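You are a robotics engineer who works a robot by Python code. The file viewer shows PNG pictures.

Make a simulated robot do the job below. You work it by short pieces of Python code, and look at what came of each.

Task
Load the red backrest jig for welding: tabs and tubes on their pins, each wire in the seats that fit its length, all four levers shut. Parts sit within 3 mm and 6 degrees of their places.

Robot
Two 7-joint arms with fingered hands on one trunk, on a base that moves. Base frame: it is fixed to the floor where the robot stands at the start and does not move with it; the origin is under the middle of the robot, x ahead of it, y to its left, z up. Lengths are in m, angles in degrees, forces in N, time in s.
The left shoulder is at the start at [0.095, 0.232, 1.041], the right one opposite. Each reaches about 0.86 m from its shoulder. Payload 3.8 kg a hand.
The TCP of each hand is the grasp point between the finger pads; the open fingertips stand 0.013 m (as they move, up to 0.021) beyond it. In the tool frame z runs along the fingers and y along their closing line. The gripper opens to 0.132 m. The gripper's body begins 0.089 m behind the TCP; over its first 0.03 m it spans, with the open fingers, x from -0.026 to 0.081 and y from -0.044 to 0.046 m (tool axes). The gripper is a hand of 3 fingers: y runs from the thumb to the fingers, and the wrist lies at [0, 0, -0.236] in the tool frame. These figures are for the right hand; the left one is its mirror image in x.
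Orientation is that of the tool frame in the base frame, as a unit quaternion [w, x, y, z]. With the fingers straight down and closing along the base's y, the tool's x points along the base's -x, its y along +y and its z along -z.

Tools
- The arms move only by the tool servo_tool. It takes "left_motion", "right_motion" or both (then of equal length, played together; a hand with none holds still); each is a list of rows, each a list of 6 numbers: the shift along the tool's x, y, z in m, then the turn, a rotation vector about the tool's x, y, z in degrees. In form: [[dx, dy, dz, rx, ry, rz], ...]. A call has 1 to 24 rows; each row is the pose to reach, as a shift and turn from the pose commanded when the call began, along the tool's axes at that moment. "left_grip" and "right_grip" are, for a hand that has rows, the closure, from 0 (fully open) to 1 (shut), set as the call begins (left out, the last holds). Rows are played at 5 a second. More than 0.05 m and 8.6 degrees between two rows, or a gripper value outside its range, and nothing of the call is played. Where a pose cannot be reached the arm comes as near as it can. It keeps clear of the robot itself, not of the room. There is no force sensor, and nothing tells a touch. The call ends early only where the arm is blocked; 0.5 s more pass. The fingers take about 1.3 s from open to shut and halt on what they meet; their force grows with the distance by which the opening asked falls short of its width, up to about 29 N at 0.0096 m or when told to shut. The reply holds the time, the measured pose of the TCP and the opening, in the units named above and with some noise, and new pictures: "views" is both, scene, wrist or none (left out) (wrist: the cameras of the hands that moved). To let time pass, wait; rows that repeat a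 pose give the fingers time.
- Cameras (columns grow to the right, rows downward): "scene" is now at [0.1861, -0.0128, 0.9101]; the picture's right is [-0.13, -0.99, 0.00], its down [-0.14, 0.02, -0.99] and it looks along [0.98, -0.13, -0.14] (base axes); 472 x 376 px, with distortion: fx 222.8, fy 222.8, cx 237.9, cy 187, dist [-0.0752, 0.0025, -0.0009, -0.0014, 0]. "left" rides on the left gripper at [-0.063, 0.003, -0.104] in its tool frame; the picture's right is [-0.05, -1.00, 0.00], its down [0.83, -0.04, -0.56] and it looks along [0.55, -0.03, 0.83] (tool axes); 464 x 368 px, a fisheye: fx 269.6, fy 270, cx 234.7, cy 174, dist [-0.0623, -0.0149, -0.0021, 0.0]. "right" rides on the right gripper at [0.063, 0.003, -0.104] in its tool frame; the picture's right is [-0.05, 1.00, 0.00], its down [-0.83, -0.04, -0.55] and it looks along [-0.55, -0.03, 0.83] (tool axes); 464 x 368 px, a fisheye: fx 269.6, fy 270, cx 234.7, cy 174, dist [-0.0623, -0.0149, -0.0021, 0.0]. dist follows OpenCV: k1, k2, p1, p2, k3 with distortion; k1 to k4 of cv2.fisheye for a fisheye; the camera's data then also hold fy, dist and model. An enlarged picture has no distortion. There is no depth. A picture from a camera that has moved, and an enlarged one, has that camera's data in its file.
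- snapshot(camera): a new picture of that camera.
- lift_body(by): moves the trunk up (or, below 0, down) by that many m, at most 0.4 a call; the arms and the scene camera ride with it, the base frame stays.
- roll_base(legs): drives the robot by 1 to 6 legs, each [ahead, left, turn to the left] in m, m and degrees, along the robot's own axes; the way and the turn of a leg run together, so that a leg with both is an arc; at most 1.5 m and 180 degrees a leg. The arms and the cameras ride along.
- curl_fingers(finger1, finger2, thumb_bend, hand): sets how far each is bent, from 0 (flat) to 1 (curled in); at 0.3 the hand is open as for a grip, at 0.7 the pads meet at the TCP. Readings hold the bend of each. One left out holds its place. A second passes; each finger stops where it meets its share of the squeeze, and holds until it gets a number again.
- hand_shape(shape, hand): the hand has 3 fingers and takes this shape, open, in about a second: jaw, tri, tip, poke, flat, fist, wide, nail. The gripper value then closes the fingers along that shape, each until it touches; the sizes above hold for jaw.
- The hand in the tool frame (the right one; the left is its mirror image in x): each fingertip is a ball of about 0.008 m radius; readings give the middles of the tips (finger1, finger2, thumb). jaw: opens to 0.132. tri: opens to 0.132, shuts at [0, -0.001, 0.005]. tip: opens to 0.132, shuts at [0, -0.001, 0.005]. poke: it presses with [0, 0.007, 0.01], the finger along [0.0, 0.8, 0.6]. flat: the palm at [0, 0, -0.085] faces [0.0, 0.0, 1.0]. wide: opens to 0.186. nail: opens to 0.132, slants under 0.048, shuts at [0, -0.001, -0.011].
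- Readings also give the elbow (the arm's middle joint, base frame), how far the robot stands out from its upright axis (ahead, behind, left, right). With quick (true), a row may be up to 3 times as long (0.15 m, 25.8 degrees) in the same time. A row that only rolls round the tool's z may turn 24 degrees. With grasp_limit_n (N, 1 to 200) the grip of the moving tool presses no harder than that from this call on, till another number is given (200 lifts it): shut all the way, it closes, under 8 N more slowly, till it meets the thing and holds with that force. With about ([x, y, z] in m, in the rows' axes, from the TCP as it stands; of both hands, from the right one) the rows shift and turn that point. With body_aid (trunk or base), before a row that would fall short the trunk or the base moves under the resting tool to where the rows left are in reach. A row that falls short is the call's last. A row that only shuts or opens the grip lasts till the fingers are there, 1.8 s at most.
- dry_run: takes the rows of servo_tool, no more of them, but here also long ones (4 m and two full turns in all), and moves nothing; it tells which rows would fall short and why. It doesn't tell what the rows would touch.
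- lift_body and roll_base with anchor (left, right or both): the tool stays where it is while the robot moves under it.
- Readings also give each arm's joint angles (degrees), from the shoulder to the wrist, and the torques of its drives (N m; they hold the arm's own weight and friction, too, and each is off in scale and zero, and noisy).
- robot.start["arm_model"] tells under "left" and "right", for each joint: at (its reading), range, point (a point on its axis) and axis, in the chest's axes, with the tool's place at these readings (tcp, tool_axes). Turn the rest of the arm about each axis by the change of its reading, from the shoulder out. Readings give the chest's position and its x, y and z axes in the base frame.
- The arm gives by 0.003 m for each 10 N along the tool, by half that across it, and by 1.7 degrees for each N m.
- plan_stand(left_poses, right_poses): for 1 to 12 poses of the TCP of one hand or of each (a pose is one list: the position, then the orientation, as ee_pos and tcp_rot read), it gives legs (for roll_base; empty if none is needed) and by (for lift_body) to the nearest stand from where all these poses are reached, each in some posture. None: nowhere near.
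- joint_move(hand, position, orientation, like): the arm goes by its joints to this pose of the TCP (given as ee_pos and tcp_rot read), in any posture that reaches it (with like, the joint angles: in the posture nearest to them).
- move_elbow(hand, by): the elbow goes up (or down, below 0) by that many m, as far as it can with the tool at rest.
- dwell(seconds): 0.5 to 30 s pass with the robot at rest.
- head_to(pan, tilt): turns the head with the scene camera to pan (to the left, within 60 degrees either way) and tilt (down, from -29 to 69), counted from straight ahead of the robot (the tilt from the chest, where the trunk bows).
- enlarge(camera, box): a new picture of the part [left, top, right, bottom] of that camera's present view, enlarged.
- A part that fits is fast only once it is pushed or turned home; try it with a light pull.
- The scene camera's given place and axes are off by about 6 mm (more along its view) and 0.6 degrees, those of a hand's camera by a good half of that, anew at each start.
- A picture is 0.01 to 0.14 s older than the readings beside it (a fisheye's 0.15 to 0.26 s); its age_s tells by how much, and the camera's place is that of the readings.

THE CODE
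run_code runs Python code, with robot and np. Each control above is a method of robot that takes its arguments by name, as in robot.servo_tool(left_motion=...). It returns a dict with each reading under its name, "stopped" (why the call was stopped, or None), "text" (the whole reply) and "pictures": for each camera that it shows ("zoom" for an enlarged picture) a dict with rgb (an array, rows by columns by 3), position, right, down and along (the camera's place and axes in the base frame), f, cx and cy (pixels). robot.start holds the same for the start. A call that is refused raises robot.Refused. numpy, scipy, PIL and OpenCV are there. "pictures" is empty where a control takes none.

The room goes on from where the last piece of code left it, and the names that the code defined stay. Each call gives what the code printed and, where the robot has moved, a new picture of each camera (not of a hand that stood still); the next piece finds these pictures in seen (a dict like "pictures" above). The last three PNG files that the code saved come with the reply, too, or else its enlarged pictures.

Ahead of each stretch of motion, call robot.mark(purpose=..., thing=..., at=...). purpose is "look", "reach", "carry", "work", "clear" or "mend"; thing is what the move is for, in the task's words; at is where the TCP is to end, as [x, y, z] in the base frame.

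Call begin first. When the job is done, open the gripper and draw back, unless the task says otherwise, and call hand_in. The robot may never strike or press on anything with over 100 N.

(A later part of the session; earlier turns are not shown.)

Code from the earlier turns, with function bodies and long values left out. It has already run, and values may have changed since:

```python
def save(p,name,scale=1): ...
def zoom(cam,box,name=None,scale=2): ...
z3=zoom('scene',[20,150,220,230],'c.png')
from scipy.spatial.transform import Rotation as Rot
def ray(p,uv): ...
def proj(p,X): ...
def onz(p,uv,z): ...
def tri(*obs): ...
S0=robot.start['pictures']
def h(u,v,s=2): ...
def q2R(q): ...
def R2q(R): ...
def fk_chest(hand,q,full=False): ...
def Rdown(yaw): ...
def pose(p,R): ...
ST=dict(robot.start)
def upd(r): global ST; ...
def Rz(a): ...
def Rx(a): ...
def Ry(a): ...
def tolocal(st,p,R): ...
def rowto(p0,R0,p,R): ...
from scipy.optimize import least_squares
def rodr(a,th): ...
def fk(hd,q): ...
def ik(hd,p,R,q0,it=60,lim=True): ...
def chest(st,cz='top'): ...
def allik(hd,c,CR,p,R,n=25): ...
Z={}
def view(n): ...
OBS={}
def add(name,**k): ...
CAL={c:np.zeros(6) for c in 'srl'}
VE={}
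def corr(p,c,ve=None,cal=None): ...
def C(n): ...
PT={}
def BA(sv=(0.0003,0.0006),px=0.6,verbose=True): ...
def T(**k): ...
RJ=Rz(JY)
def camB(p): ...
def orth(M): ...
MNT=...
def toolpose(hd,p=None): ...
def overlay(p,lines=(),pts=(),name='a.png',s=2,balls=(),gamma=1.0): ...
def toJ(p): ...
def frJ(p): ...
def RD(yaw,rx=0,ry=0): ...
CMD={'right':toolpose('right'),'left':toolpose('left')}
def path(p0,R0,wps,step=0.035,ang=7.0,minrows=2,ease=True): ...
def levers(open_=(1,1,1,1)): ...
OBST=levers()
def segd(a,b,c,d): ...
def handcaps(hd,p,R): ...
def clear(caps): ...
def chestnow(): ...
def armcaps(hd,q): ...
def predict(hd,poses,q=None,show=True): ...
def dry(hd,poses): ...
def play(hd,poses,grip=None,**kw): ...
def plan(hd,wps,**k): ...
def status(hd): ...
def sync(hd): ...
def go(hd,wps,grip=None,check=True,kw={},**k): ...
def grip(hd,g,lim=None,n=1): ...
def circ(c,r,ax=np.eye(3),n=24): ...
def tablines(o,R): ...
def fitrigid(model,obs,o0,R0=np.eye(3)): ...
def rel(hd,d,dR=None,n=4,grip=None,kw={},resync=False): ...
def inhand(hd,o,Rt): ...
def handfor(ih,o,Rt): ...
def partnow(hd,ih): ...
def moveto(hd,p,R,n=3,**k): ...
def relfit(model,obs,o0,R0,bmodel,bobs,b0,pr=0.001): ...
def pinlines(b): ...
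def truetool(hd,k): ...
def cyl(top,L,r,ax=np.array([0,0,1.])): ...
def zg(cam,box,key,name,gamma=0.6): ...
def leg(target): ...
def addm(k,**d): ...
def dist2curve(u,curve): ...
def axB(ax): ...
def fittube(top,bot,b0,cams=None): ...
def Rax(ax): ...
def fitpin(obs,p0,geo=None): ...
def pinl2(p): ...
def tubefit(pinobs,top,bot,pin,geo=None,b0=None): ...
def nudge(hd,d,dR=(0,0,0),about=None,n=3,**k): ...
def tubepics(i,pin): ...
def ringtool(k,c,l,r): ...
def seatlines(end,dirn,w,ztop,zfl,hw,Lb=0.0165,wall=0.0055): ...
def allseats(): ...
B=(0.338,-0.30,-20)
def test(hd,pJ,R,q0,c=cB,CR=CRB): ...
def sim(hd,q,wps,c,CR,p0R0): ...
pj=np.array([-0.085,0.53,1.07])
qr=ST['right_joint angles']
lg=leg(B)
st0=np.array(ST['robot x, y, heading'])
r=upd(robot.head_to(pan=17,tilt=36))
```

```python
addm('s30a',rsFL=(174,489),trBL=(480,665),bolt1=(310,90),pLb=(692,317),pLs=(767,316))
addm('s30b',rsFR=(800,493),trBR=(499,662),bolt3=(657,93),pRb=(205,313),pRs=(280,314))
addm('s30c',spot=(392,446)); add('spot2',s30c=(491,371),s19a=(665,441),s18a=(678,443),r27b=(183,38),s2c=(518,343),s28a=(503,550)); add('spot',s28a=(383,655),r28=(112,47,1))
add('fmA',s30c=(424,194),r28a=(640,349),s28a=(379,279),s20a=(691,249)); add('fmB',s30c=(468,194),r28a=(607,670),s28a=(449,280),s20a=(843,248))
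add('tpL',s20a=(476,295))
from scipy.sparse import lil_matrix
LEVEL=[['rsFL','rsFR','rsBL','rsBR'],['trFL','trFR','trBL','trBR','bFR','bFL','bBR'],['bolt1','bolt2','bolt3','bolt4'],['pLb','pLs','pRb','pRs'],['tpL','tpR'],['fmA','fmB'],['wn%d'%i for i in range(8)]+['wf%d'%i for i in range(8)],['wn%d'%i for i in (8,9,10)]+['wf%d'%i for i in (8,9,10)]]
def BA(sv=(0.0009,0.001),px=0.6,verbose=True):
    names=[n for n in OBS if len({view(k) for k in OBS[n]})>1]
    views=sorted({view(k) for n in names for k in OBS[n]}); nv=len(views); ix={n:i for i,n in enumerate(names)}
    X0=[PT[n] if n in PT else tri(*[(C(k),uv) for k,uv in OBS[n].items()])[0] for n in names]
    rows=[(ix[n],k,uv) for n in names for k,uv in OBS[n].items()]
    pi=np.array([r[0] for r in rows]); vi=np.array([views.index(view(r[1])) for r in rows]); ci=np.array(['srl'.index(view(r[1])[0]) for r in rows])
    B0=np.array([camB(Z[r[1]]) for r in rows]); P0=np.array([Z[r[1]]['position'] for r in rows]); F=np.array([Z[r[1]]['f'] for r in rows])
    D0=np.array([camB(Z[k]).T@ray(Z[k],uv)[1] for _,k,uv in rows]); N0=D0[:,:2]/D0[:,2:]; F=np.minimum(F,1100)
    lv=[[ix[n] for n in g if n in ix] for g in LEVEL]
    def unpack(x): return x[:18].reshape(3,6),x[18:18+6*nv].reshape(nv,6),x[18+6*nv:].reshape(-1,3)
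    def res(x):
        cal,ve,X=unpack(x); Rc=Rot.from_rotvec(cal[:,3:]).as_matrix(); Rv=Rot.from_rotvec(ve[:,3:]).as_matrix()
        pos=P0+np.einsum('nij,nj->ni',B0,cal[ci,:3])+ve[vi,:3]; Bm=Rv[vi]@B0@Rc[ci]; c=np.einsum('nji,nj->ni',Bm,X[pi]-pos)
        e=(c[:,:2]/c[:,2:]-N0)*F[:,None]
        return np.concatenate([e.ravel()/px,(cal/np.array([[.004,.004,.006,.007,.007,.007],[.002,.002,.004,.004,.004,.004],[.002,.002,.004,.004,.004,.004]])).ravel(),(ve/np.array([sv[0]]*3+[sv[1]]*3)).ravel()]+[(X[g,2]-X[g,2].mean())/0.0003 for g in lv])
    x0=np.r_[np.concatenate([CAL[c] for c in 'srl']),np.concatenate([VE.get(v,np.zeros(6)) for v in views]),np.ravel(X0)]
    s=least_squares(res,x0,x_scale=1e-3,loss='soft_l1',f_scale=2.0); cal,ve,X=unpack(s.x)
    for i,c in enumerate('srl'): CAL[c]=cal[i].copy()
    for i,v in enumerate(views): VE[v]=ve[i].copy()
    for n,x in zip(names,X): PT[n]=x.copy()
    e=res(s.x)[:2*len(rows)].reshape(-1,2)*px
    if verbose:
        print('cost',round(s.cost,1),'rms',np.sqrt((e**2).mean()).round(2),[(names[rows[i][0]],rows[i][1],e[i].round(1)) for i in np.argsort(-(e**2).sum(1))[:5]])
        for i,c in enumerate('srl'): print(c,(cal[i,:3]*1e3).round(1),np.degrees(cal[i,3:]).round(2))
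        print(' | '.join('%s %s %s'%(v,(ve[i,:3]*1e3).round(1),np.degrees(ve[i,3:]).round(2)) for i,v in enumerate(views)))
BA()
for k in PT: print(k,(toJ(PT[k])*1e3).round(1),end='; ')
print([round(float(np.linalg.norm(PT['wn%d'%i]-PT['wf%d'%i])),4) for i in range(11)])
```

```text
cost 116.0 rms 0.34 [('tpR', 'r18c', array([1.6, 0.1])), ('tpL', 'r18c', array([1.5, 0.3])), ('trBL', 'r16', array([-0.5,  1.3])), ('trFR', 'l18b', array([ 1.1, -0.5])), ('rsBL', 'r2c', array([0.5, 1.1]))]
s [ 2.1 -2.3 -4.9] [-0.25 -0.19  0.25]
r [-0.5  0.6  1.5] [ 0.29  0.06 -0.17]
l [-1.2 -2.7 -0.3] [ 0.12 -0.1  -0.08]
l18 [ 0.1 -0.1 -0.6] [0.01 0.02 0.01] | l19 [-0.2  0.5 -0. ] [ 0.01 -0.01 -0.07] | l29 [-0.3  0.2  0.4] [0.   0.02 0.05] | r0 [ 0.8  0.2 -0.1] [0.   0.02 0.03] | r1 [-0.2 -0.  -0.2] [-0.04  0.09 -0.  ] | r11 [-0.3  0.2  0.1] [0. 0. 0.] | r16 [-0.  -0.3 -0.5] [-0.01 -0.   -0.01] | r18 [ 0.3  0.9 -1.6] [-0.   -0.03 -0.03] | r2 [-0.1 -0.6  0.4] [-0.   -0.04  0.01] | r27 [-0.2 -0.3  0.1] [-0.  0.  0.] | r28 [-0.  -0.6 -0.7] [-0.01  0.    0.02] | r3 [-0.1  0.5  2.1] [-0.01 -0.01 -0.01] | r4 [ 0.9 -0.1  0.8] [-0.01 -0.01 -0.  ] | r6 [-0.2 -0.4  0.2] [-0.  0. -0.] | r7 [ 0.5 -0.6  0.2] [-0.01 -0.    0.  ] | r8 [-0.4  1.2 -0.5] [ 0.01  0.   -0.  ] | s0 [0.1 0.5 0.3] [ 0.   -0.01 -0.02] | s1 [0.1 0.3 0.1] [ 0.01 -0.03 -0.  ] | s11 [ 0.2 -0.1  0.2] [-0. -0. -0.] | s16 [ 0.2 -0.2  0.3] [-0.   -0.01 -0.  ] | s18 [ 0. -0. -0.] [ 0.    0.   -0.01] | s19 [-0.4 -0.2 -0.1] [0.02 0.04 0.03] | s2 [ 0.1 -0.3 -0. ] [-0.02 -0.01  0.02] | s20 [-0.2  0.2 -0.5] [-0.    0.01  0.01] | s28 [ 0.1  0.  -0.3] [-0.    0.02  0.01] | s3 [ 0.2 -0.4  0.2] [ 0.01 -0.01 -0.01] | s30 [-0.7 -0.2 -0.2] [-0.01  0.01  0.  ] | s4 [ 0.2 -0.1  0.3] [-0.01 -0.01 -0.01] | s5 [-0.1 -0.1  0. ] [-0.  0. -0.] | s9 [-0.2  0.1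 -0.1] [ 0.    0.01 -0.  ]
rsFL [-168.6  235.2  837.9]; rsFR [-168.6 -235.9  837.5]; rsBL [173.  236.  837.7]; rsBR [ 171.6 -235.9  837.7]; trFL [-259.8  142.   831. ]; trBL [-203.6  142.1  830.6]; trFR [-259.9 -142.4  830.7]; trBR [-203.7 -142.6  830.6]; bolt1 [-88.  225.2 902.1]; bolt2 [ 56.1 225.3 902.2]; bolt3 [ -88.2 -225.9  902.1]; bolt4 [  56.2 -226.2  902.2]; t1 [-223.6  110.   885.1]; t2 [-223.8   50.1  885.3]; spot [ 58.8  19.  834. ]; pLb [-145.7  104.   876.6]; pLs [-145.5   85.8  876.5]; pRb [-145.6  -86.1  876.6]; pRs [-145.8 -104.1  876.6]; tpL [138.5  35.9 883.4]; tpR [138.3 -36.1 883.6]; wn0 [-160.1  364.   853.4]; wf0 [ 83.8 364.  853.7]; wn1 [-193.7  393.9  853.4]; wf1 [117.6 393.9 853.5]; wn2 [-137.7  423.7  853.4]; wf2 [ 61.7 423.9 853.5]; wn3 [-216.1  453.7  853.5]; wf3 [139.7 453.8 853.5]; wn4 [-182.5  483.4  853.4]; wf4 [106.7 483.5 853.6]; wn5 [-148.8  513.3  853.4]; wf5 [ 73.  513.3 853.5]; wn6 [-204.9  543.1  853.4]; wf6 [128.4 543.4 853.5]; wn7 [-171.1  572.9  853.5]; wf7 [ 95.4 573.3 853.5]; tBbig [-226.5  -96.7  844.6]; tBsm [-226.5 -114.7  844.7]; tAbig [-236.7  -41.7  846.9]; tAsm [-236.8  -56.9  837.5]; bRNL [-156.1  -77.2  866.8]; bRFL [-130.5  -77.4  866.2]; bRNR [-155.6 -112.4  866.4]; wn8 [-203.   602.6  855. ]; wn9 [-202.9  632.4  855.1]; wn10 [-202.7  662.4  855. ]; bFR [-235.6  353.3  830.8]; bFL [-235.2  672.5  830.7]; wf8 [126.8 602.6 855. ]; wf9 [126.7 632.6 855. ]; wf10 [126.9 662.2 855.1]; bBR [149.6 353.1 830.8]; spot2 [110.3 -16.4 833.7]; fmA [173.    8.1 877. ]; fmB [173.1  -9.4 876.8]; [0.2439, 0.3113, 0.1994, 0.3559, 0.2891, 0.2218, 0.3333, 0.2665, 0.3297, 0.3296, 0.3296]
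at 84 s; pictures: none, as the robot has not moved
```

```python
LS=[0.3559-0.02236*i for i in range(8)]; LO=0.3296
cross=[]  # pic, seat, side, (outer end? 1:0), far(+1)/near(-1), uv
def cs(pic,seat,side,**k):
    for n,uv in k.items(): cross.append((pic,seat,side,n[0]=='o',1 if n[1]=='f' else -1,uv))
cs('s30a',0,1,on=(392,252),of=(426,210),if_=(488,210)); cs('s30a',1,1,on=(509,158),of=(533,124),if_=(590,124)); cs('s30a',2,1,on=(604,82),of=(621,55),if_=(672,55))
cs('s30b',0,-1,on=(581,255),of=(543,212),if_=(481,212)); cs('s30b',1,-1,on=(449,161),of=(424,126),if_=(368,126)); cs('s30b',2,-1,on=(349,84),of=(329,57),if_=(277,57))
cs('s30c',7,1,on=(151,230),of=(157,215),if_=(204,215)); cs('s30c',6,1,on=(97,274),of=(106,256),if_=(155,256)); cs('s30c',5,1,on=(35,324),of=(45,304),if_=(100,304))
cs('s30c',7,-1,on=(749,229),of=(741,214),if_=(694,214)); cs('s30c',6,-1,on=(809,274),of=(798,256),if_=(747,256)); cs('s30c',5,-1,on=(877,324),of=(863,304),if_=(809,304))
cs('r18b',2,1,on=(80,249),of=(196,241),in_=(80,411),if_=(188,402)); cs('r18b',3,1,on=(340,341),of=(452,334),in_=(325,489),if_=(428,481)); cs('r18b',4,1,on=(578,425),of=(683,418),in_=(549,560),if_=(646,554)); cs('r18b',5,1,on=(795,501),of=(895,495),in_=(755,627),if_=(848,621))
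cs('r18d',0,-1,on=(246,652),of=(305,648)); cs('r18d',1,-1,on=(383,617),of=(442,613)); cs('r18d',2,-1,on=(528,580),of=(587,576)); cs('r18d',3,-1,on=(676,544),of=(736,540))
def cpt(x,seat,side,outer,fn):
    x0,y0,pitch,ztop,wall,Lb,hw,yaw=x
    p=np.array([pitch*(seat-3.5)+fn*hw,side*(LS[seat]/2+wall-(0 if outer else Lb)),0]); return Rz(yaw)@p+[x0,y0,ztop]
cm={k:C(k) for k in {c[0] for c in cross}}
f=lambda x:np.concatenate([proj(cm[c[0]],frJ(cpt(x,*c[1:5])))-np.array(h(*c[5])) for c in cross])
s=least_squares(f,[.002,0,.0363,.884,.005,.0165,.0076,0],x_scale=[1e-3]*7+[.3]); print(s.x,np.sqrt((s.fun**2).mean()),np.abs(s.fun).max()); SX=s.x
lng=[] # pic, wire(-1,0,1 side), end(-1 near,+1 far), outer, left(+1)/right(-1)
def ls(pic,w,end,**k):
    for n,uv in k.items(): lng.append((pic,w,end,n[0]=='o',1 if n[1]=='l' else -1,uv))
ls('s30a',1,-1,ol=(371,358),or_=(424,372),il=(434,301),ir=(486,317)); ls('s30b',-1,-1,or_=(607,359),ol=(552,375),ir=(534,303),il=(486,318))
ls('s30c',1,1,ol=(256,199),or_=(298,204),il=(239,214),ir=(281,219)); ls('s30c',-1,1,ol=(596,204),or_=(636,199),il=(613,220),ir=(657,214)); ls('s30c',0,1,ol=(424,194),or_=(468,194))
ls('s18d',0,-1,ol=(380,267),or_=(586,222),il=(329,163),ir=(524,120)); ls('r2a',0,-1,ol=(916,547),or_=(858,547),il=(916,595),ir=(858,595)); ls('r28a',0,1,ol=(640,349),or_=(607,670),ir=(325,686))
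ls('r2b',1,-1,ol=(590,581),il=(566,627),ir=(518,614)); ls('r2a',-1,-1,or_=(306,577),il=(383,609),ir=(330,622)); ls('s18b',1,-1,ol=(308,537),or_=(428,532),il=(367,464),ir=(476,459))
def lpt(x,w,end,outer,lr):
    xm,xs,ys,ang,ztop,wall,Lb,hw=x
    c=np.array([xs if w else xm,SX[1]+w*ys,ztop]); return c+Rz(-w*ang)@np.array([end*(LO/2+wall-(0 if outer else Lb)),lr*hw,0])
cm={k:C(k) for k in {c[0] for c in lng}}
f=lambda x:np.concatenate([proj(cm[c[0]],frJ(lpt(x,*c[1:5])))-np.array(h(*c[5])) for c in lng])
s=least_squares(f,[.002,.002,.115,17.7,.877,.005,.0165,.0086],x_scale=[1e-3]*3+[.3]+[1e-3]*4,loss='soft_l1'); print(s.x,np.sqrt((s.fun**2).mean()),s.fun.round(0)); LX=s.x
```

```text
[ 0.0018 -0.0001  0.0362  0.8837  0.0058  0.0168  0.0076 -0.0003] 0.7432110714711639 2.71149504101038
[ 0.0024  0.0021  0.1154 17.2661  0.8774  0.0055  0.0169  0.0085] 1.1131209430355735 [-0. -1.  2.  2. -0.  0.  1.  1. -0. -1. -1.  0.  2. -1. -1. -0.  0. -0. -0. -0. -0.  0. -0.  0. -0. -0.  0. -0.  0. -0. -1.  0. -0. -0. -0. -0.  1.  1.  0.
  0. -1. -2.  0. -2. -0. -2.  0. -2. -1.  0.  0.  0. -0. -2. -1. -5.  1. -5.  1. -1. -0. -0. -1. -1. -0. -1. -0. -0.  1.  1.  0. -0. -1. -1. -1.  0. -0. -0.]
at 84 s; pictures: none, as the robot has not moved
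```

```python
cB,CRB=chestnow()
def RW(yaw,lean): # lean about the wire (tool x); positive lean moves the wrist to the finger side
    return RD(yaw)@Rx(lean)
print(RJ.T@RW(180,30)[:,2], RJ.T@RW(180,30)[:,1])
def scan(pJ,R):
    o=allik('left',cB,CRB,frJ(pJ),R,n=120); o=[a for a in o if a[0][5]<0 and a[0][2]<0 and a[0][0]>0]; o.sort(key=lambda a:a[0][2])
    print(pJ,len(o))
    for q,e in o[::max(1,len(o)//7)]:
        w=cB+fk('left',q)[2]@CRB.T; print('   ',q.round(0),toJ(e).round(2),'%.3f'%clear([(w[1],w[3],0.06),(w[3],w[5],0.055)]))
scan([-0.003,-0.117,0.875],RW(17.27,30)); scan([-0.003,-0.117,0.95],RW(17.27,30)); scan([-0.003,0.117,0.875],RW(162.73,30))
```

```text
[ 0.     0.5   -0.866] [-0.    -0.866 -0.5  ]
[-0.003, -0.117, 0.875] 24
    [ 126.   25. -141.   99.  -10.   -1.  -36.] [-0.1   0.15  1.33] 0.173
    [ 125.   26. -139.   99.   63.   -2. -110.] [-0.1   0.15  1.33] 0.169
    [  98.   42. -101.  100.   75.  -35. -148.] [-0.05  0.26  1.22] 0.076
    [  75.   40.  -69.  100.   65.  -59. -160.] [-0.07  0.29  1.1 ] -0.028
    [  61.   32.  -50.   99.   56.  -74. -169.] [-0.1   0.28  1.03] -0.051
    [  58.   29.  -45.   99.   53.  -77. -172.] [-0.11  0.28  1.01] -0.037
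    [ 47.  12. -25.  99.  37. -93. 172.] [-0.17  0.22  0.94] 0.023
    [ 46.  11. -24.  99.  36. -94. 171.] [-0.17  0.22  0.94] 0.024
[-0.003, -0.117, 0.95] 24
    [ 138.   27. -143.  102. -161.   -6.  120.] [-0.14  0.15  1.39] 0.202
    [ 136.   30. -140.  102.  162.   -6.  154.] [-0.13  0.17  1.38] 0.197
    [ 134.   31. -138.  102.  144.   -7.  171.] [-0.12  0.18  1.38] 0.194
    [ 115.   44. -110.  103.   91.  -30. -152.] [-0.07  0.25  1.3 ] 0.141
    [  91.   46.  -79.  103.   78.  -55. -156.] [-0.06  0.29  1.19] 0.063
    [  61.   26.  -36.  102.   55.  -90. -172.] [-0.1   0.26  1.02] -0.047
    [  52.    7.  -16.  102.   35. -106.  172.] [-0.16  0.19  0.96] 0.028
    [  50.   -3.   -8.  101.   24. -112.  162.] [-0.19  0.15  0.95] 0.066
[-0.003, 0.117, 0.875] 15
    [ 119.   33. -131.  101.  103.  -67.  -14.] [-0.08  0.19  1.31] 0.150
    [ 105.   42. -111.  101.   90.  -84.  -12.] [-0.06  0.25  1.25] 0.100
    [  98.   44. -101.  101.   84.  -91.  -13.] [-0.06  0.27  1.22] 0.074
    [  82.   44.  -80.  101.   72. -107.  -16.] [-0.06  0.3   1.14] 0.010
    [  80.   43.  -77.  101.   71. -110.  -17.] [-0.06  0.3   1.13] 0.001
    [  78.   43.  -75.  101.   69. -112.  -18.] [-0.06  0.3   1.12] -0.008
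    [  77.   42.  -73.  101.   68. -113.  -18.] [-0.06  0.3   1.12] -0.014
    [  75.   42.  -70.  101.   66. -115.  -19.] [-0.07  0.3   1.11] -0.022
at 84 s; pictures: none, as the robot has not moved
```

```python
p0,R0=toolpose('left'); tips=[p0+R0@np.array(t) for t in ST['left_fingertips']]; print(ST['left_fingertips'])
za=zoom('left',[45,110,135,200]); zb=zoom('left',[345,135,425,215])
overlay(corr(za,'l'),balls=[(t,0.008) for t in tips],name='a.png'); overlay(corr(zb,'l'),balls=[(t,0.009) for t in tips],name='b.png');
print(R0.T@(p0-np.array(ST['left_ee_pos']))*1e3)
```

```text
[[-0.0113, 0.0734, 0.0051], [0.0118, 0.0739, 0.0056], [-0.0001, -0.0748, 0.0038]]
[-0.2392  0.6208  0.3423]
at 84 s; pictures: a.png, b.png
```

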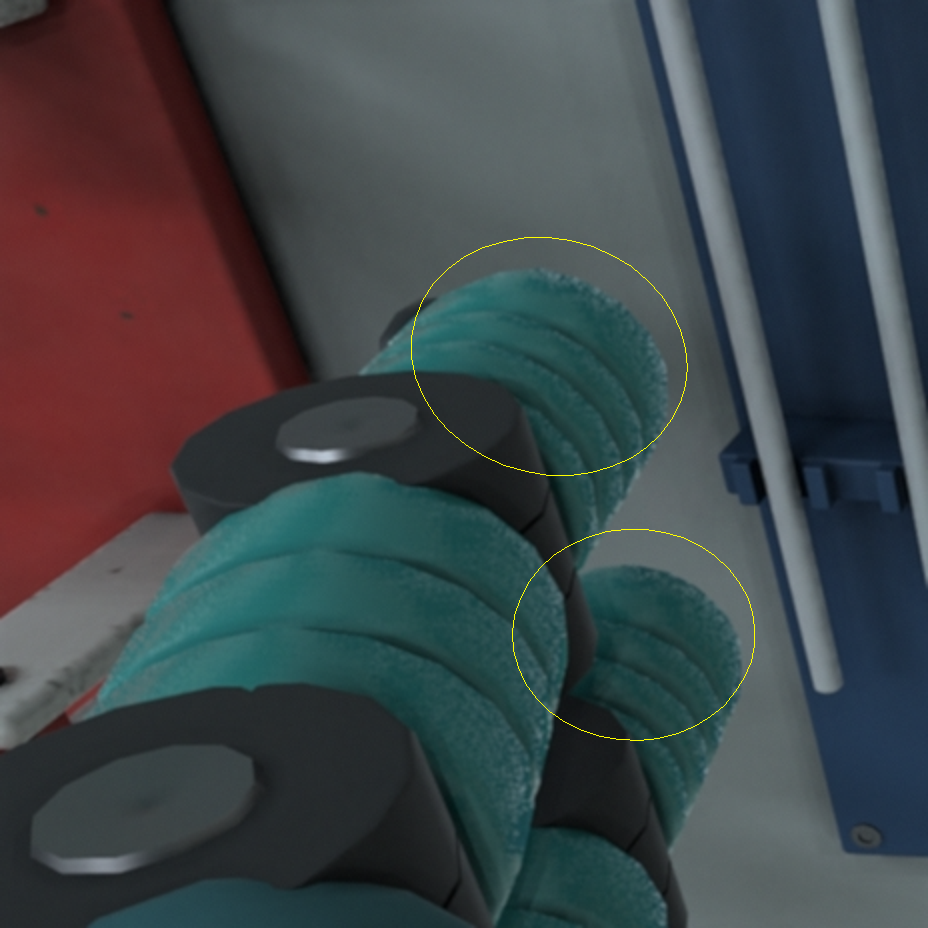

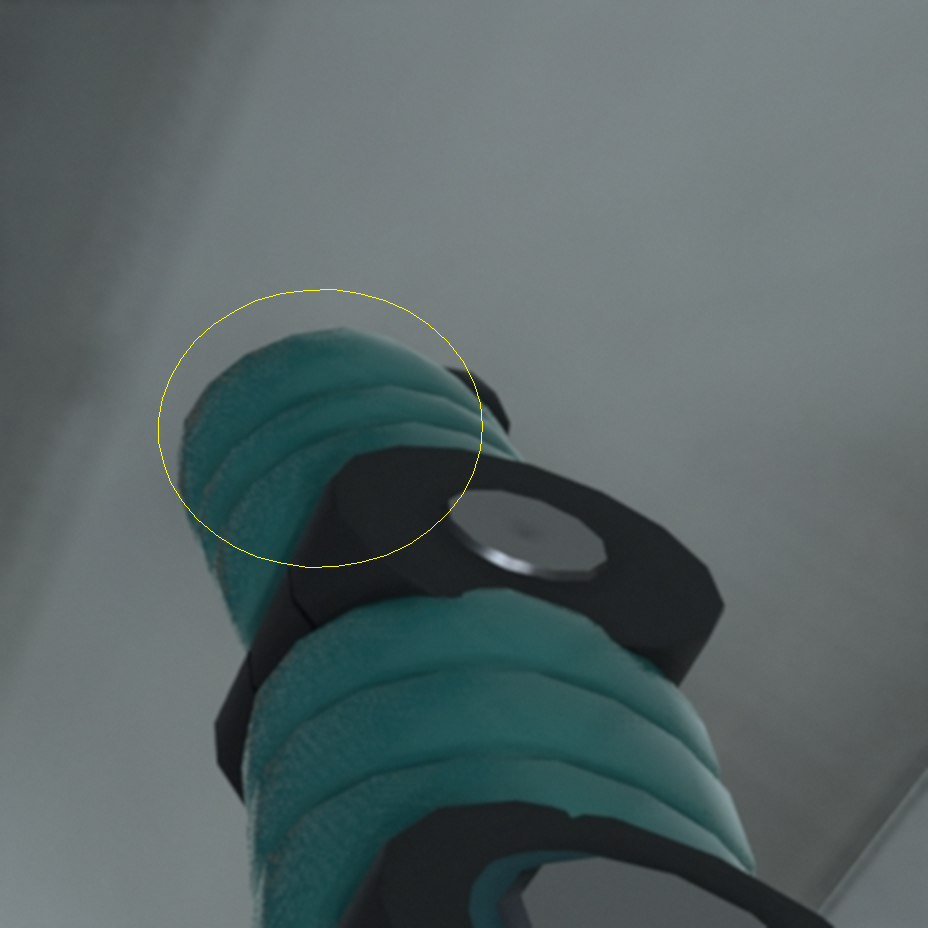

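```python
MNT['left']=(np.array([-0.0632,0.0031,-0.1009]),MNT['left'][1])
p0,R0=toolpose('left'); tips=[p0+R0@np.array(t) for t in ST['left_fingertips']]
overlay(corr(za,'l'),balls=[(t,0.008) for t in tips],name='a.png')
save(Z['l30'],'b.png',3)
print('rail bolt',[ (toJ(x[0]),x[1]) for x in [tri((corr(S0['scene'],'s'),h(297,379,3)),(C('l30'),(454,186)))]])
for y in (0.78,0.80,0.82,0.84):
    for uv in [(0,42),(440,122)]:
        o,d=ray(corr(z3,'s'),h(*uv)); o=toJ(o); d=d@RJ; print(y,(o+d*(y-o[1])/d[1]).round(3),end=' ')
    for uv in [(464,207),(430,255)]:
        o,d=ray(C('l30'),uv); o=toJ(o); d=d@RJ; print('L',(o+d*(y-o[1])/d[1]).round(3),end=' ')
    print()
```

```text
rail bolt [(array([-0.0566,  0.6705,  1.0253]), [0.0486, 0.0486])]
0.78 [-0.125  0.78   1.004] 0.78 [0.287 0.78  1.007] L [-0.035  0.78   1.035] L [0.047 0.78  1.028] 
0.8 [-0.103  0.8    1.007] 0.8 [0.327 0.8   1.011] L [-0.026  0.8    1.024] L [0.062 0.8   1.017] 
0.82 [-0.08   0.82   1.011] 0.82 [0.367 0.82  1.015] L [-0.016  0.82   1.013] L [0.078 0.82  1.006] 
0.84 [-0.058  0.84   1.015] 0.84 [0.408 0.84  1.019] L [-0.007  0.84   1.002] L [0.094 0.84  0.994]
at 84 s; pictures: a.png, b.png
```

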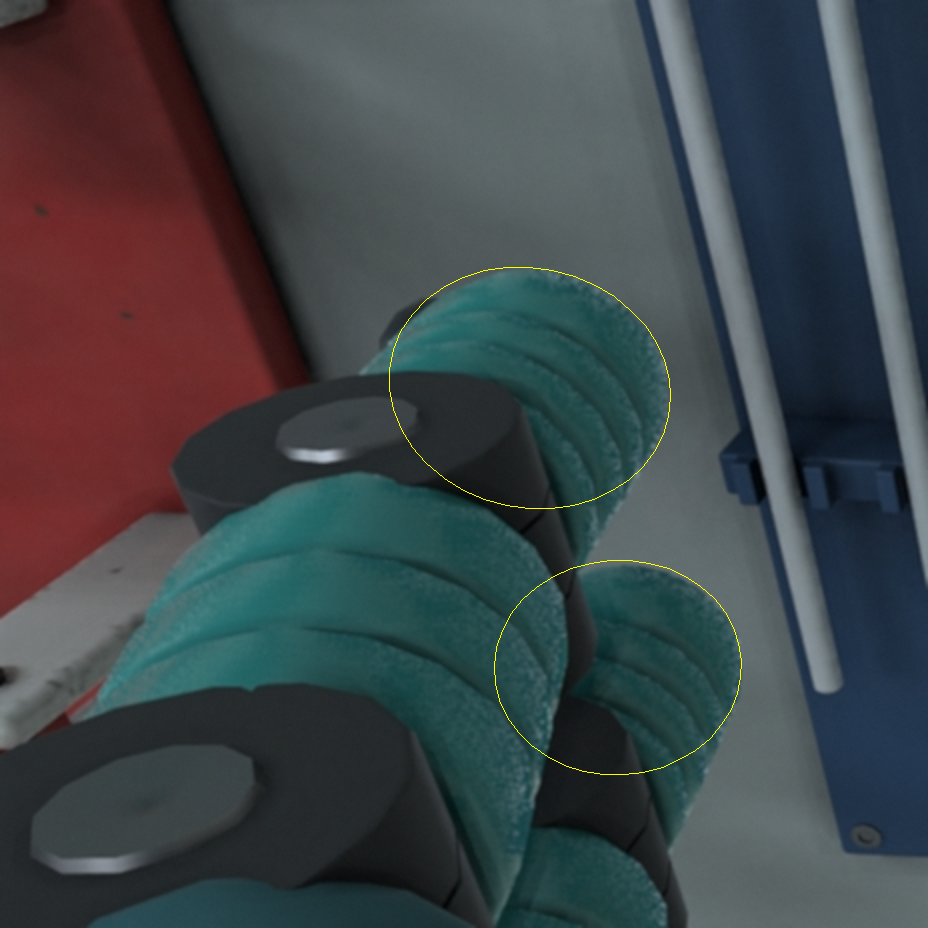

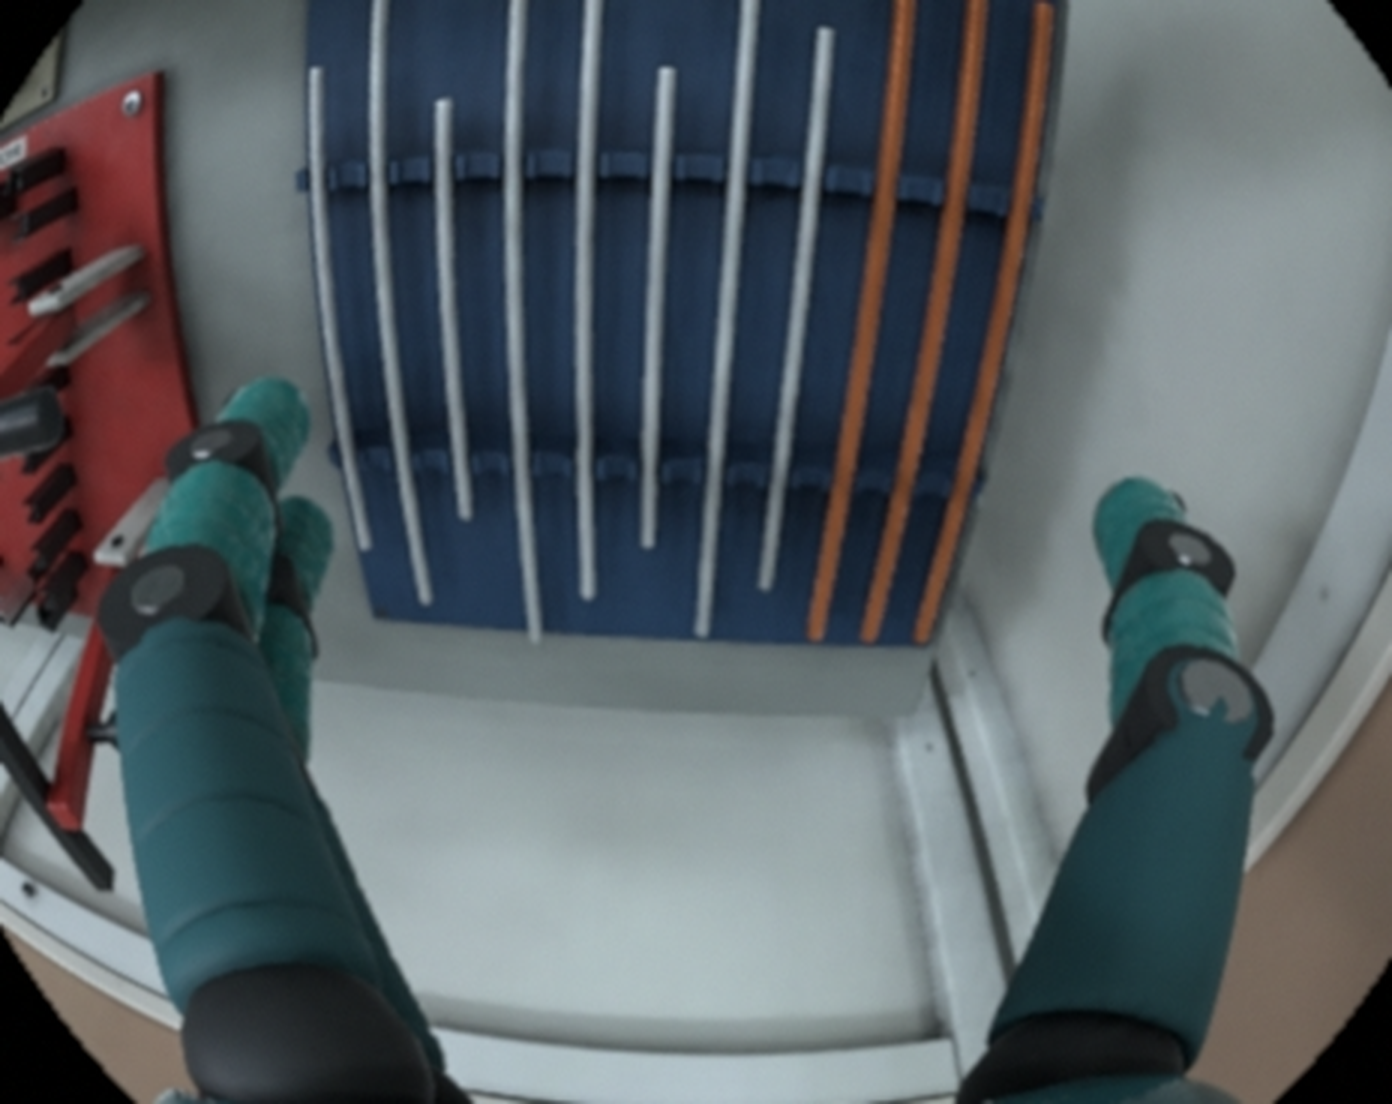

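```python
for uv in [(463,110),(418,227)]: print(toJ(onz(C('l30'),uv,1.007)).round(3))
WY=[toJ((PT['wn%d'%i]+PT['wf%d'%i])/2) for i in range(11)]
WL=[LS[k] for k in (5,2,7,0,3,6,1,4)]+[LO]*3; SEAT=dict(zip(range(8),(5,2,7,0,3,6,1,4)))
print([round(float(np.linalg.norm(PT['wn%d'%i]-PT['wf%d'%i])-WL[i])*1e3,1) for i in range(11)])
def wireends(c,ax,L): return c-ax*L/2,c+ax*L/2
def wirelines(a,b,r,cam):
    """silhouette of a rod from a to b (base frame)"""
    ax=(b-a)/np.linalg.norm(b-a); n=np.cross(ax,a-cam['position']); n/=np.linalg.norm(n); B=np.stack([n,np.cross(ax,n)],1)
    t=np.linspace(0,1,12)[:,None]; L=a+(b-a)*t
    return [L+n*r,L-n*r,circ(a,r,B),circ(b,r,B)]
def rackoverlay(k,ids,name):
    cam=C(k); L=[]
    for i in ids: L+=wirelines(frJ(WY[i]-[WL[i]/2,0,0]),frJ(WY[i]+[WL[i]/2,0,0]),0.004 if i>7 else 0.003,cam)
    p,R=truetool('left',k); overlay(cam,L,balls=[(p+R@np.array(t),r) for t,r in zip(ST['left_fingertips'],(.008,.008,.009))],name=name)
def grasp(i,wt,lean):
    R=RW(180,lean); return frJ(WY[i])-R@np.array(wt),R
RH=[(frJ([-0.246,-0.242,1.02]),frJ([-0.246,-0.242,1.26]),0.06),(frJ([-0.246,-0.18,1.125]),frJ([-0.246,-0.24,1.125]),0.03),(frJ([-0.30,0.013,1.06]),frJ([-0.37,0.04,1.07]),0.04)]
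def wirecheck(ps,wt,L):
    o=[];w=[]
    for p,R in ps:
        a,b=wireends(p+R@np.array(wt),R[:,0],L); o.append(min(segd(a,b,c,d)-r for c,d,r in OBST+RH)); w.append(max(toJ(a)[1],toJ(b)[1],toJ(p+R@[0,0,-0.236])[1]+0.05))
    print('wire clear %.3f at row %d, max y %.3f'%(min(o),int(np.argmin(o)),max(w))); return min(o)
wt=[-0.0048,0,0.0045]
pg,Rg=grasp(10,wt,-12)
robot.mark(purpose='reach',thing='long wire (outer one)',at=list(pg))
sync('left'); ps=plan('left',[(pg+RJ@[-0.008,-0.02,0.09],RW(180,-9)),(pg+[0,0,0.025],Rg)])
ok=dry('left',ps); predict('left',ps)
if ok:
    play('left',ps,grip=0.885); print(ST['left_fingertips'])
    Z['l31a']=zoom('left',[130,60,340,270]); rackoverlay('l31a',[8,9,10],'a.png')
```

```text
[-0.128  0.741  1.007]
[0.016 0.746 1.007]
[-0.2, 0.1, -0.0, -0.0, 0.3, 0.0, -0.3, 0.0, 0.1, -0.0, 0.0]
8 rows: every row is in reach
pred err 0.0002 armclear 0.195 handclear 0.193 q [  77.  104. -121.   57.  151.  -66. -129.] elbowJ [-0.244  0.549  1.251]
["left joints allow a turn about the tool's z of: [40.0, -300.0]"]
left J mm [-31.1 664.3 885.6] err mm [2.  1.1 1.1] deg [ 0.04 -0.1  -0.23] open 0.0207 q [72.1, 103.9, -116.7, 57.2, 150.4, -65.8, -128.7] elbowJ [-0.243  0.554  1.247] armclear 0.195 t 85.6
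[[-0.012, 0.0155, 0.0058], [0.0121, 0.0157, 0.0054], [-0.0009, -0.0229, 0.0044]]
at 86 s; pictures: scene, left, a.png
```

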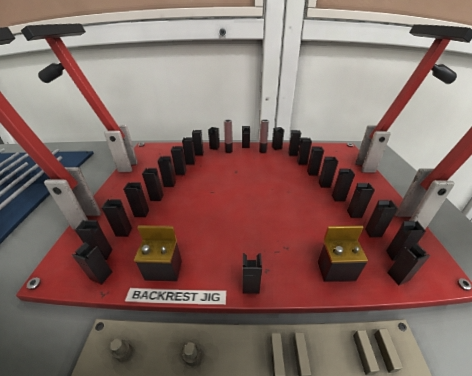

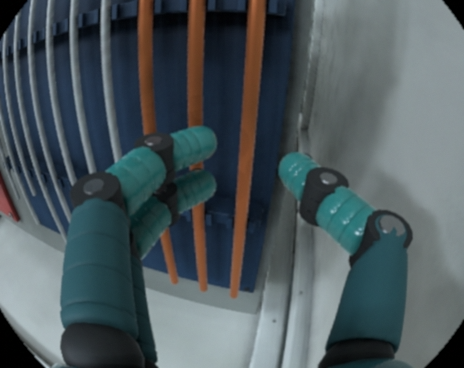

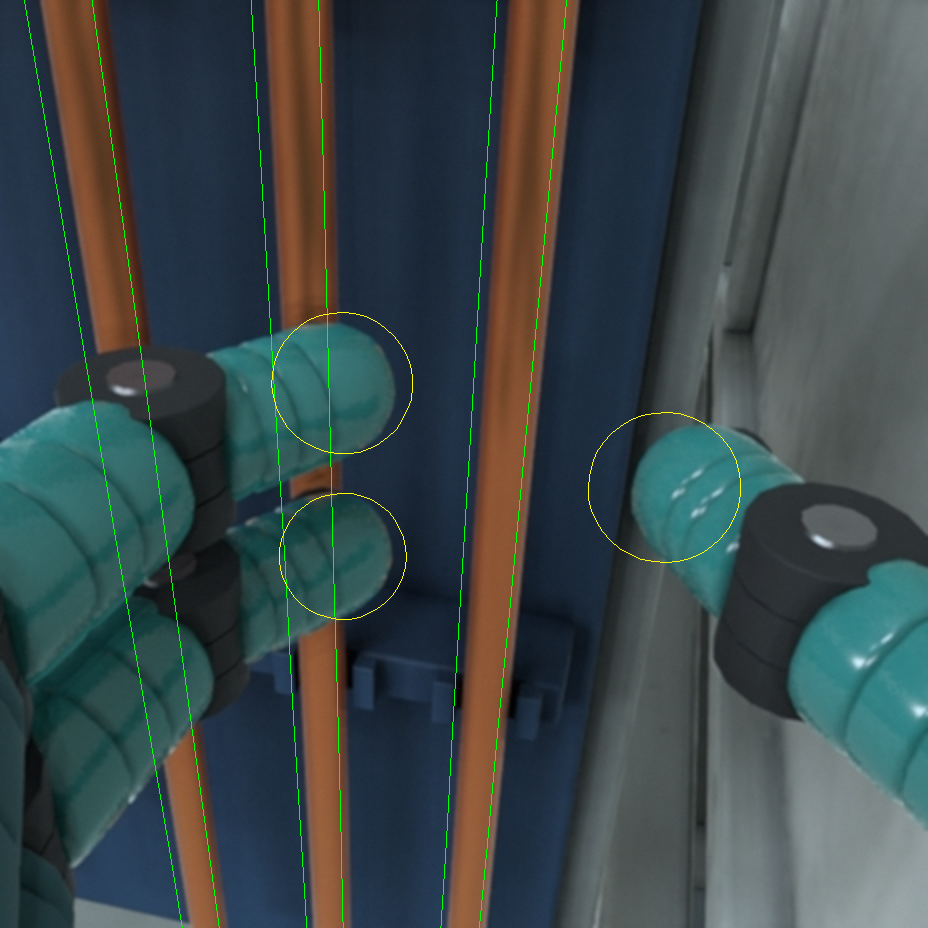

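```python
print(ST['left_joint torques'])
r=upd(robot.dwell(seconds=0.5)); print(ST['left_fingertips'],ST['left_opening'],ST['left_joint torques'])
Z['l32a']=zoom('left',[130,60,340,270]); rackoverlay('l32a',[8,9,10],'a.png'); status('left')
Z['l32b']=zoom('left',[300,0,464,368],'b.png')
```

```text
[4.38, 7.87, 2.67, -4.17, 0.08, -0.09, 0.11]
[[-0.0116, 0.0129, 0.0054], [0.0117, 0.0124, 0.0049], [-0.0002, -0.0172, 0.0033]] 0.0165 [5.15, 8.74, 2.7, -3.82, 0.03, -0.07, 0.15]
left J mm [-31.1 664.5 885.7] err mm [2.  1.2 1.3] deg [ 0.11 -0.08 -0.25] open 0.0165 q [72.2, 104.0, -116.6, 57.3, 150.2, -65.8, -128.6] elbowJ [-0.243  0.554  1.247] armclear 0.195 t 86.1
at 86 s; pictures: scene, left, a.png, b.png
```

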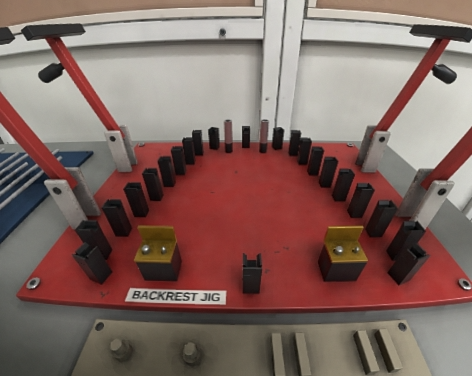

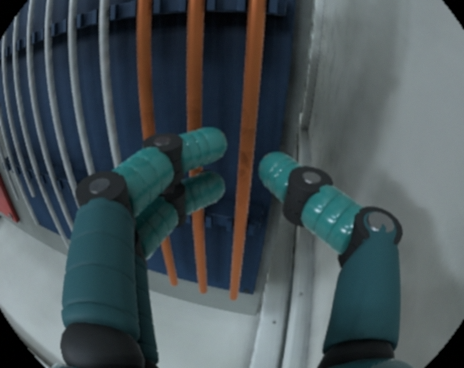

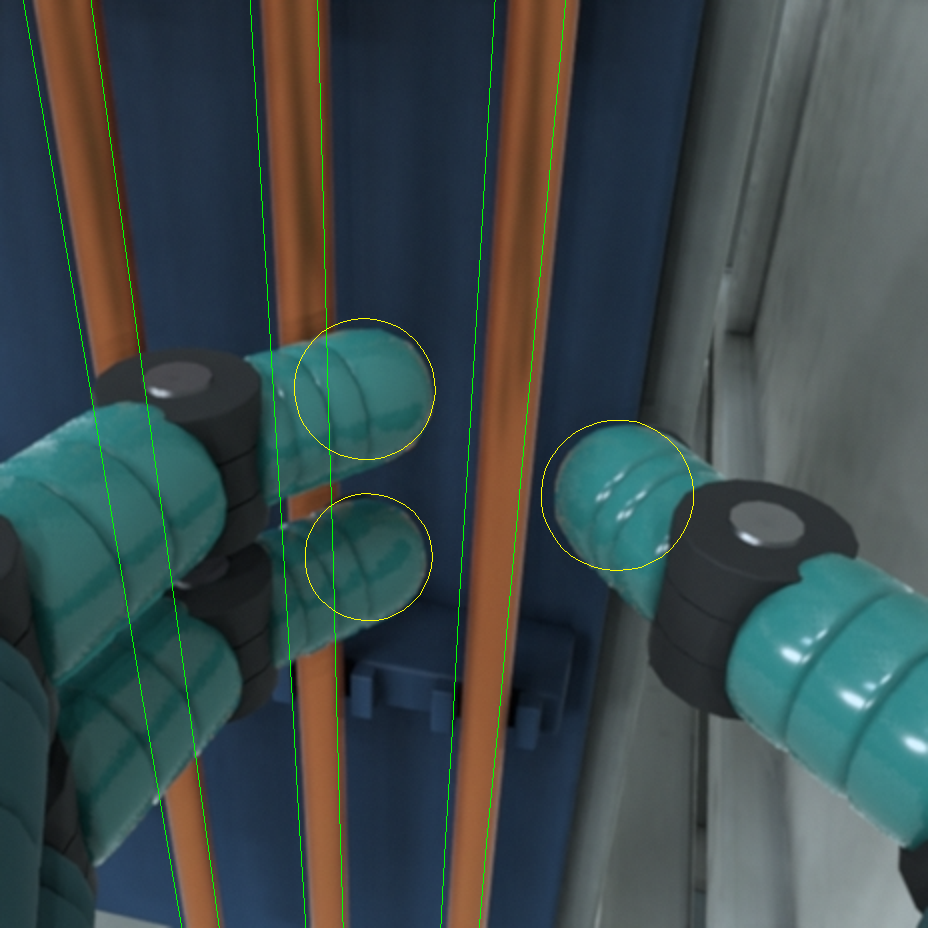

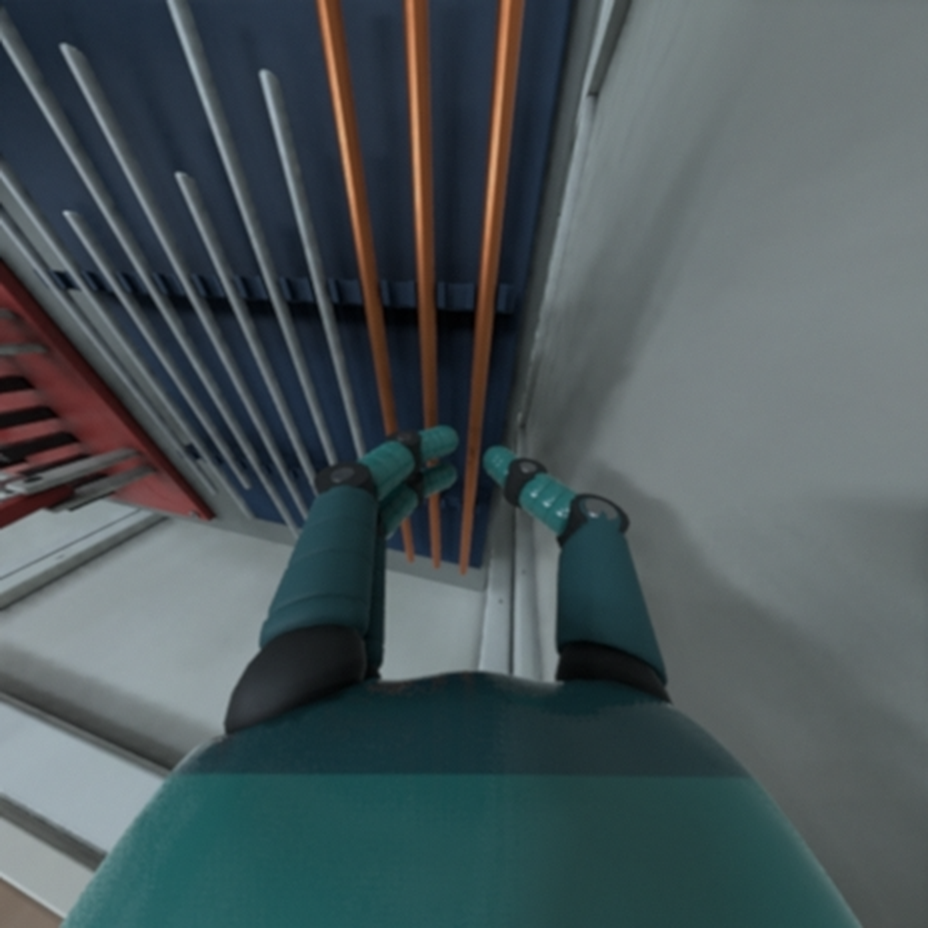

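```python
wt=[-0.0048,-0.0012,0.0045]
pg,Rg=grasp(10,wt,-6)
play('left',plan('left',[(pg-RJ@np.array([0.0015,0,0.001]),Rg)],step=0.012))
Z['l33a']=zoom('left',[130,60,340,270]); rackoverlay('l33a',[8,9,10],'a.png')
grip('left',1.0,lim=15)
Z['l33b']=zoom('left',[130,100,340,368]); rackoverlay('l33b',[8,9,10],'b.png')
```

```text
["left joints allow a turn about the tool's z of: [50.0, -290.0]"]
left J mm [-34.3 662.9 860.1] err mm [0.3 1.4 1.4] deg [ 0.07  0.03 -0.03] open 0.015 q [72.6, 104.8, -116.9, 64.8, 142.2, -56.8, -121.4] elbowJ [-0.249  0.551  1.253] armclear 0.196 t 87.2
open 0.0044 [[-0.0115, 0.0091, 0.0048], [0.0113, 0.0092, 0.0048], [0.0, -0.0112, 0.0042]] None
at 88 s; pictures: scene, left, a.png, b.png
```

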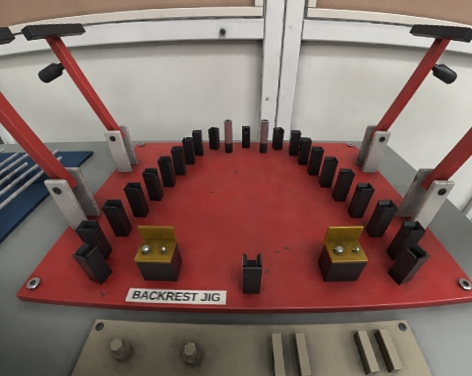

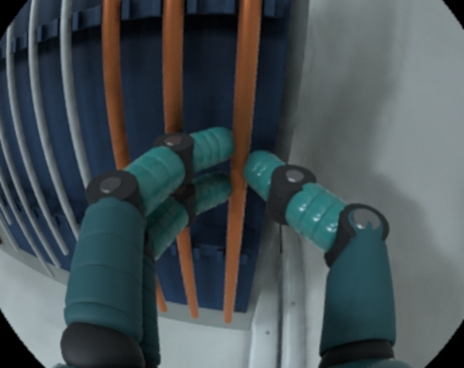

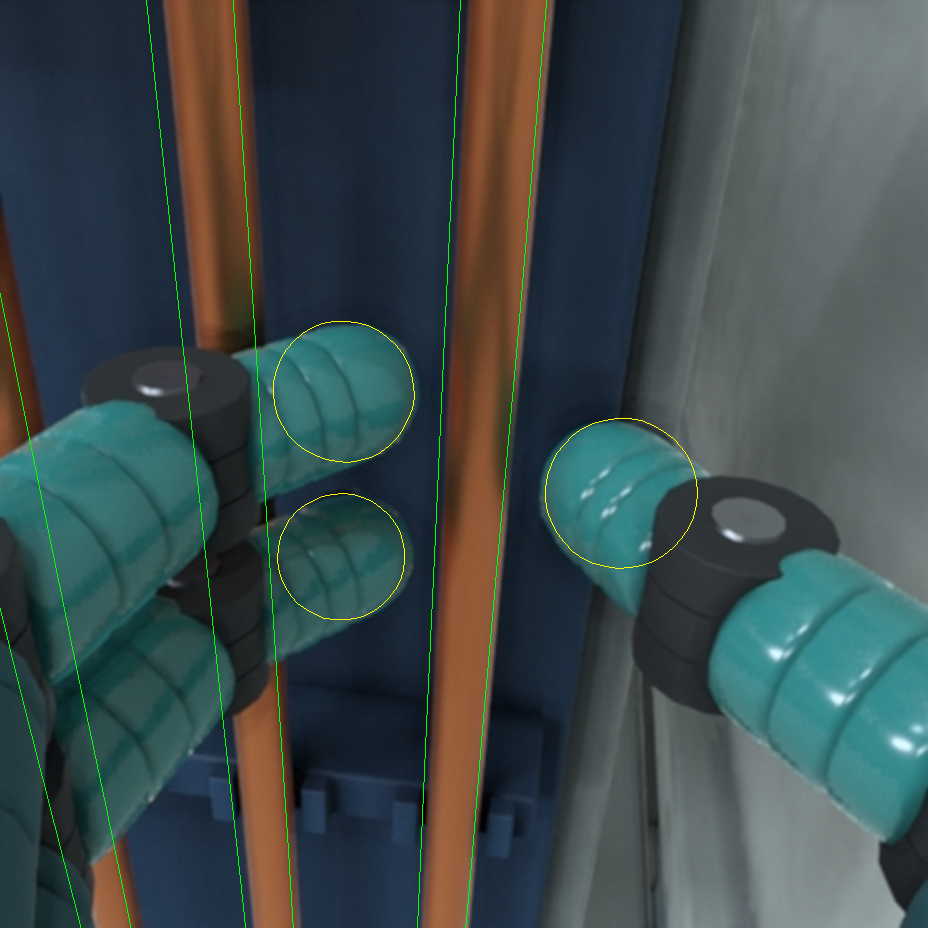

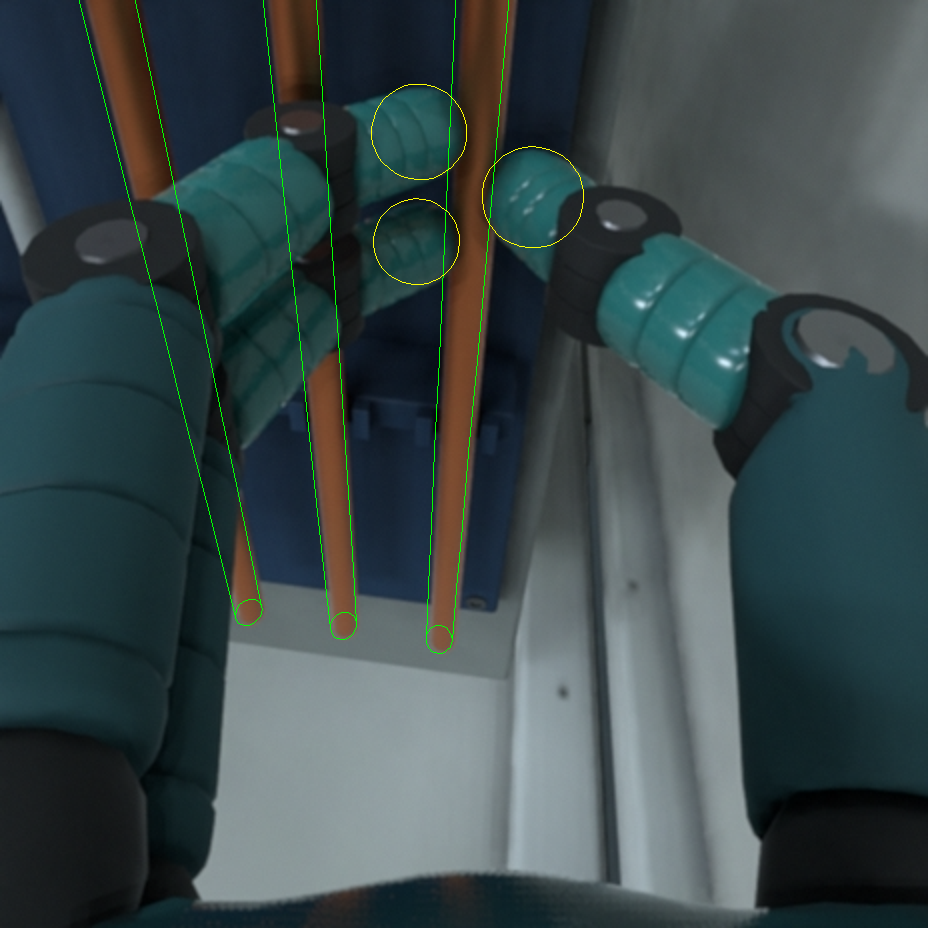

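```python
def longseat(w): return np.array([LX[1] if w else LX[0],SX[1]+w*LX[2],0.8707]),-w*LX[3]
def placepose(c,yaw,lean,wt,dz):
    R=RW(yaw,lean); return frJ(c+[0,0,dz])-R@np.array(wt),R
wt=[-0.0038,-0.001,0.007]
cW,aW=longseat(-1); ph,Rh=placepose(cW,aW,30,wt,0.017)
here=toJ(CMD['left'][0]); R0=CMD['left'][1]
ps=[(frJ(here+[0,0,dz]),R0) for dz in (0.006,0.02)]
ps+=path(*ps[-1],[(frJ([-0.035,0.635,0.98]),RW(178,0)),(frJ([-0.03,0.50,1.105]),RW(158,0)),(frJ([-0.02,0.24,1.125]),RW(108,0)),(frJ([0,0.01,1.09]),RW(62,10)),(frJ(toJ(ph)+[0,0.015,0.06]),RW(22,27)),(ph,Rh)],step=0.044,ang=8)
print(len(ps)); dry('left',ps); predict('left',ps[:24]); predict('left',ps); wirecheck(ps,wt,LO); print(toJ(ps[23][0]))
q=np.array(ST['left_joint angles']); c,CR=chestnow()
for k,(p,R) in enumerate(ps):
    q,e=ik('left',CR.T@(p-c),CR.T@R,q); 
    if k%3==0: print(k,toJ(p).round(2),q.round(0),toJ(armcaps('left',q)[1]).round(2))
```

```text
29
29 rows: every row is in reach
pred err 0.0002 armclear 0.112 handclear 0.029 q [ 101.   52.  -73.  105.   90.  -78. -133.] elbowJ [-0.065  0.307  1.259]
pred err 0.0002 armclear 0.021 handclear 0.029 q [  84.   44.  -79.  102.   70.  -52. -156.] elbowJ [-0.059  0.294  1.153]
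wire clear 0.031 at row 18, max y 0.736
[-0.0001 -0.0474  1.0444]
0 [-0.03  0.66  0.86] [  74.  106. -116.   66.  141.  -58. -120.] [-0.25  0.55  1.25]
3 [-0.04  0.65  0.95] [  84.  116. -107.   76.  120.  -69. -107.] [-0.3   0.56  1.28]
6 [-0.03  0.58  1.06] [ 92. 122. -89.  90. 108. -89. -99.] [-0.33  0.56  1.29]
9 [-0.03  0.47  1.11] [ 98. 118. -79. 102. 109. -98. -95.] [-0.31  0.56  1.29]
12 [-0.02  0.34  1.12] [102. 106. -75. 111. 113. -99. -96.] [-0.25  0.54  1.3 ]
15 [-0.02  0.22  1.12] [ 105.   88.  -72.  112.  113.  -98. -100.] [-0.17  0.48  1.3 ]
18 [-0.01  0.09  1.11] [ 107.   69.  -72.  109.  106.  -94. -108.] [-0.1   0.39  1.3 ]
21 [ 0.   -0.    1.08] [ 106.   55.  -72.  104.   98.  -87. -123.] [-0.07  0.32  1.29]
24 [-0.   -0.07  1.02] [  98.   50.  -74.  106.   85.  -72. -138.] [-0.06  0.3   1.24]
27 [-0.   -0.11  0.91] [  86.   45.  -78.  103.   72.  -55. -154.] [-0.06  0.3   1.17]
at 88 s; pictures: scene
```

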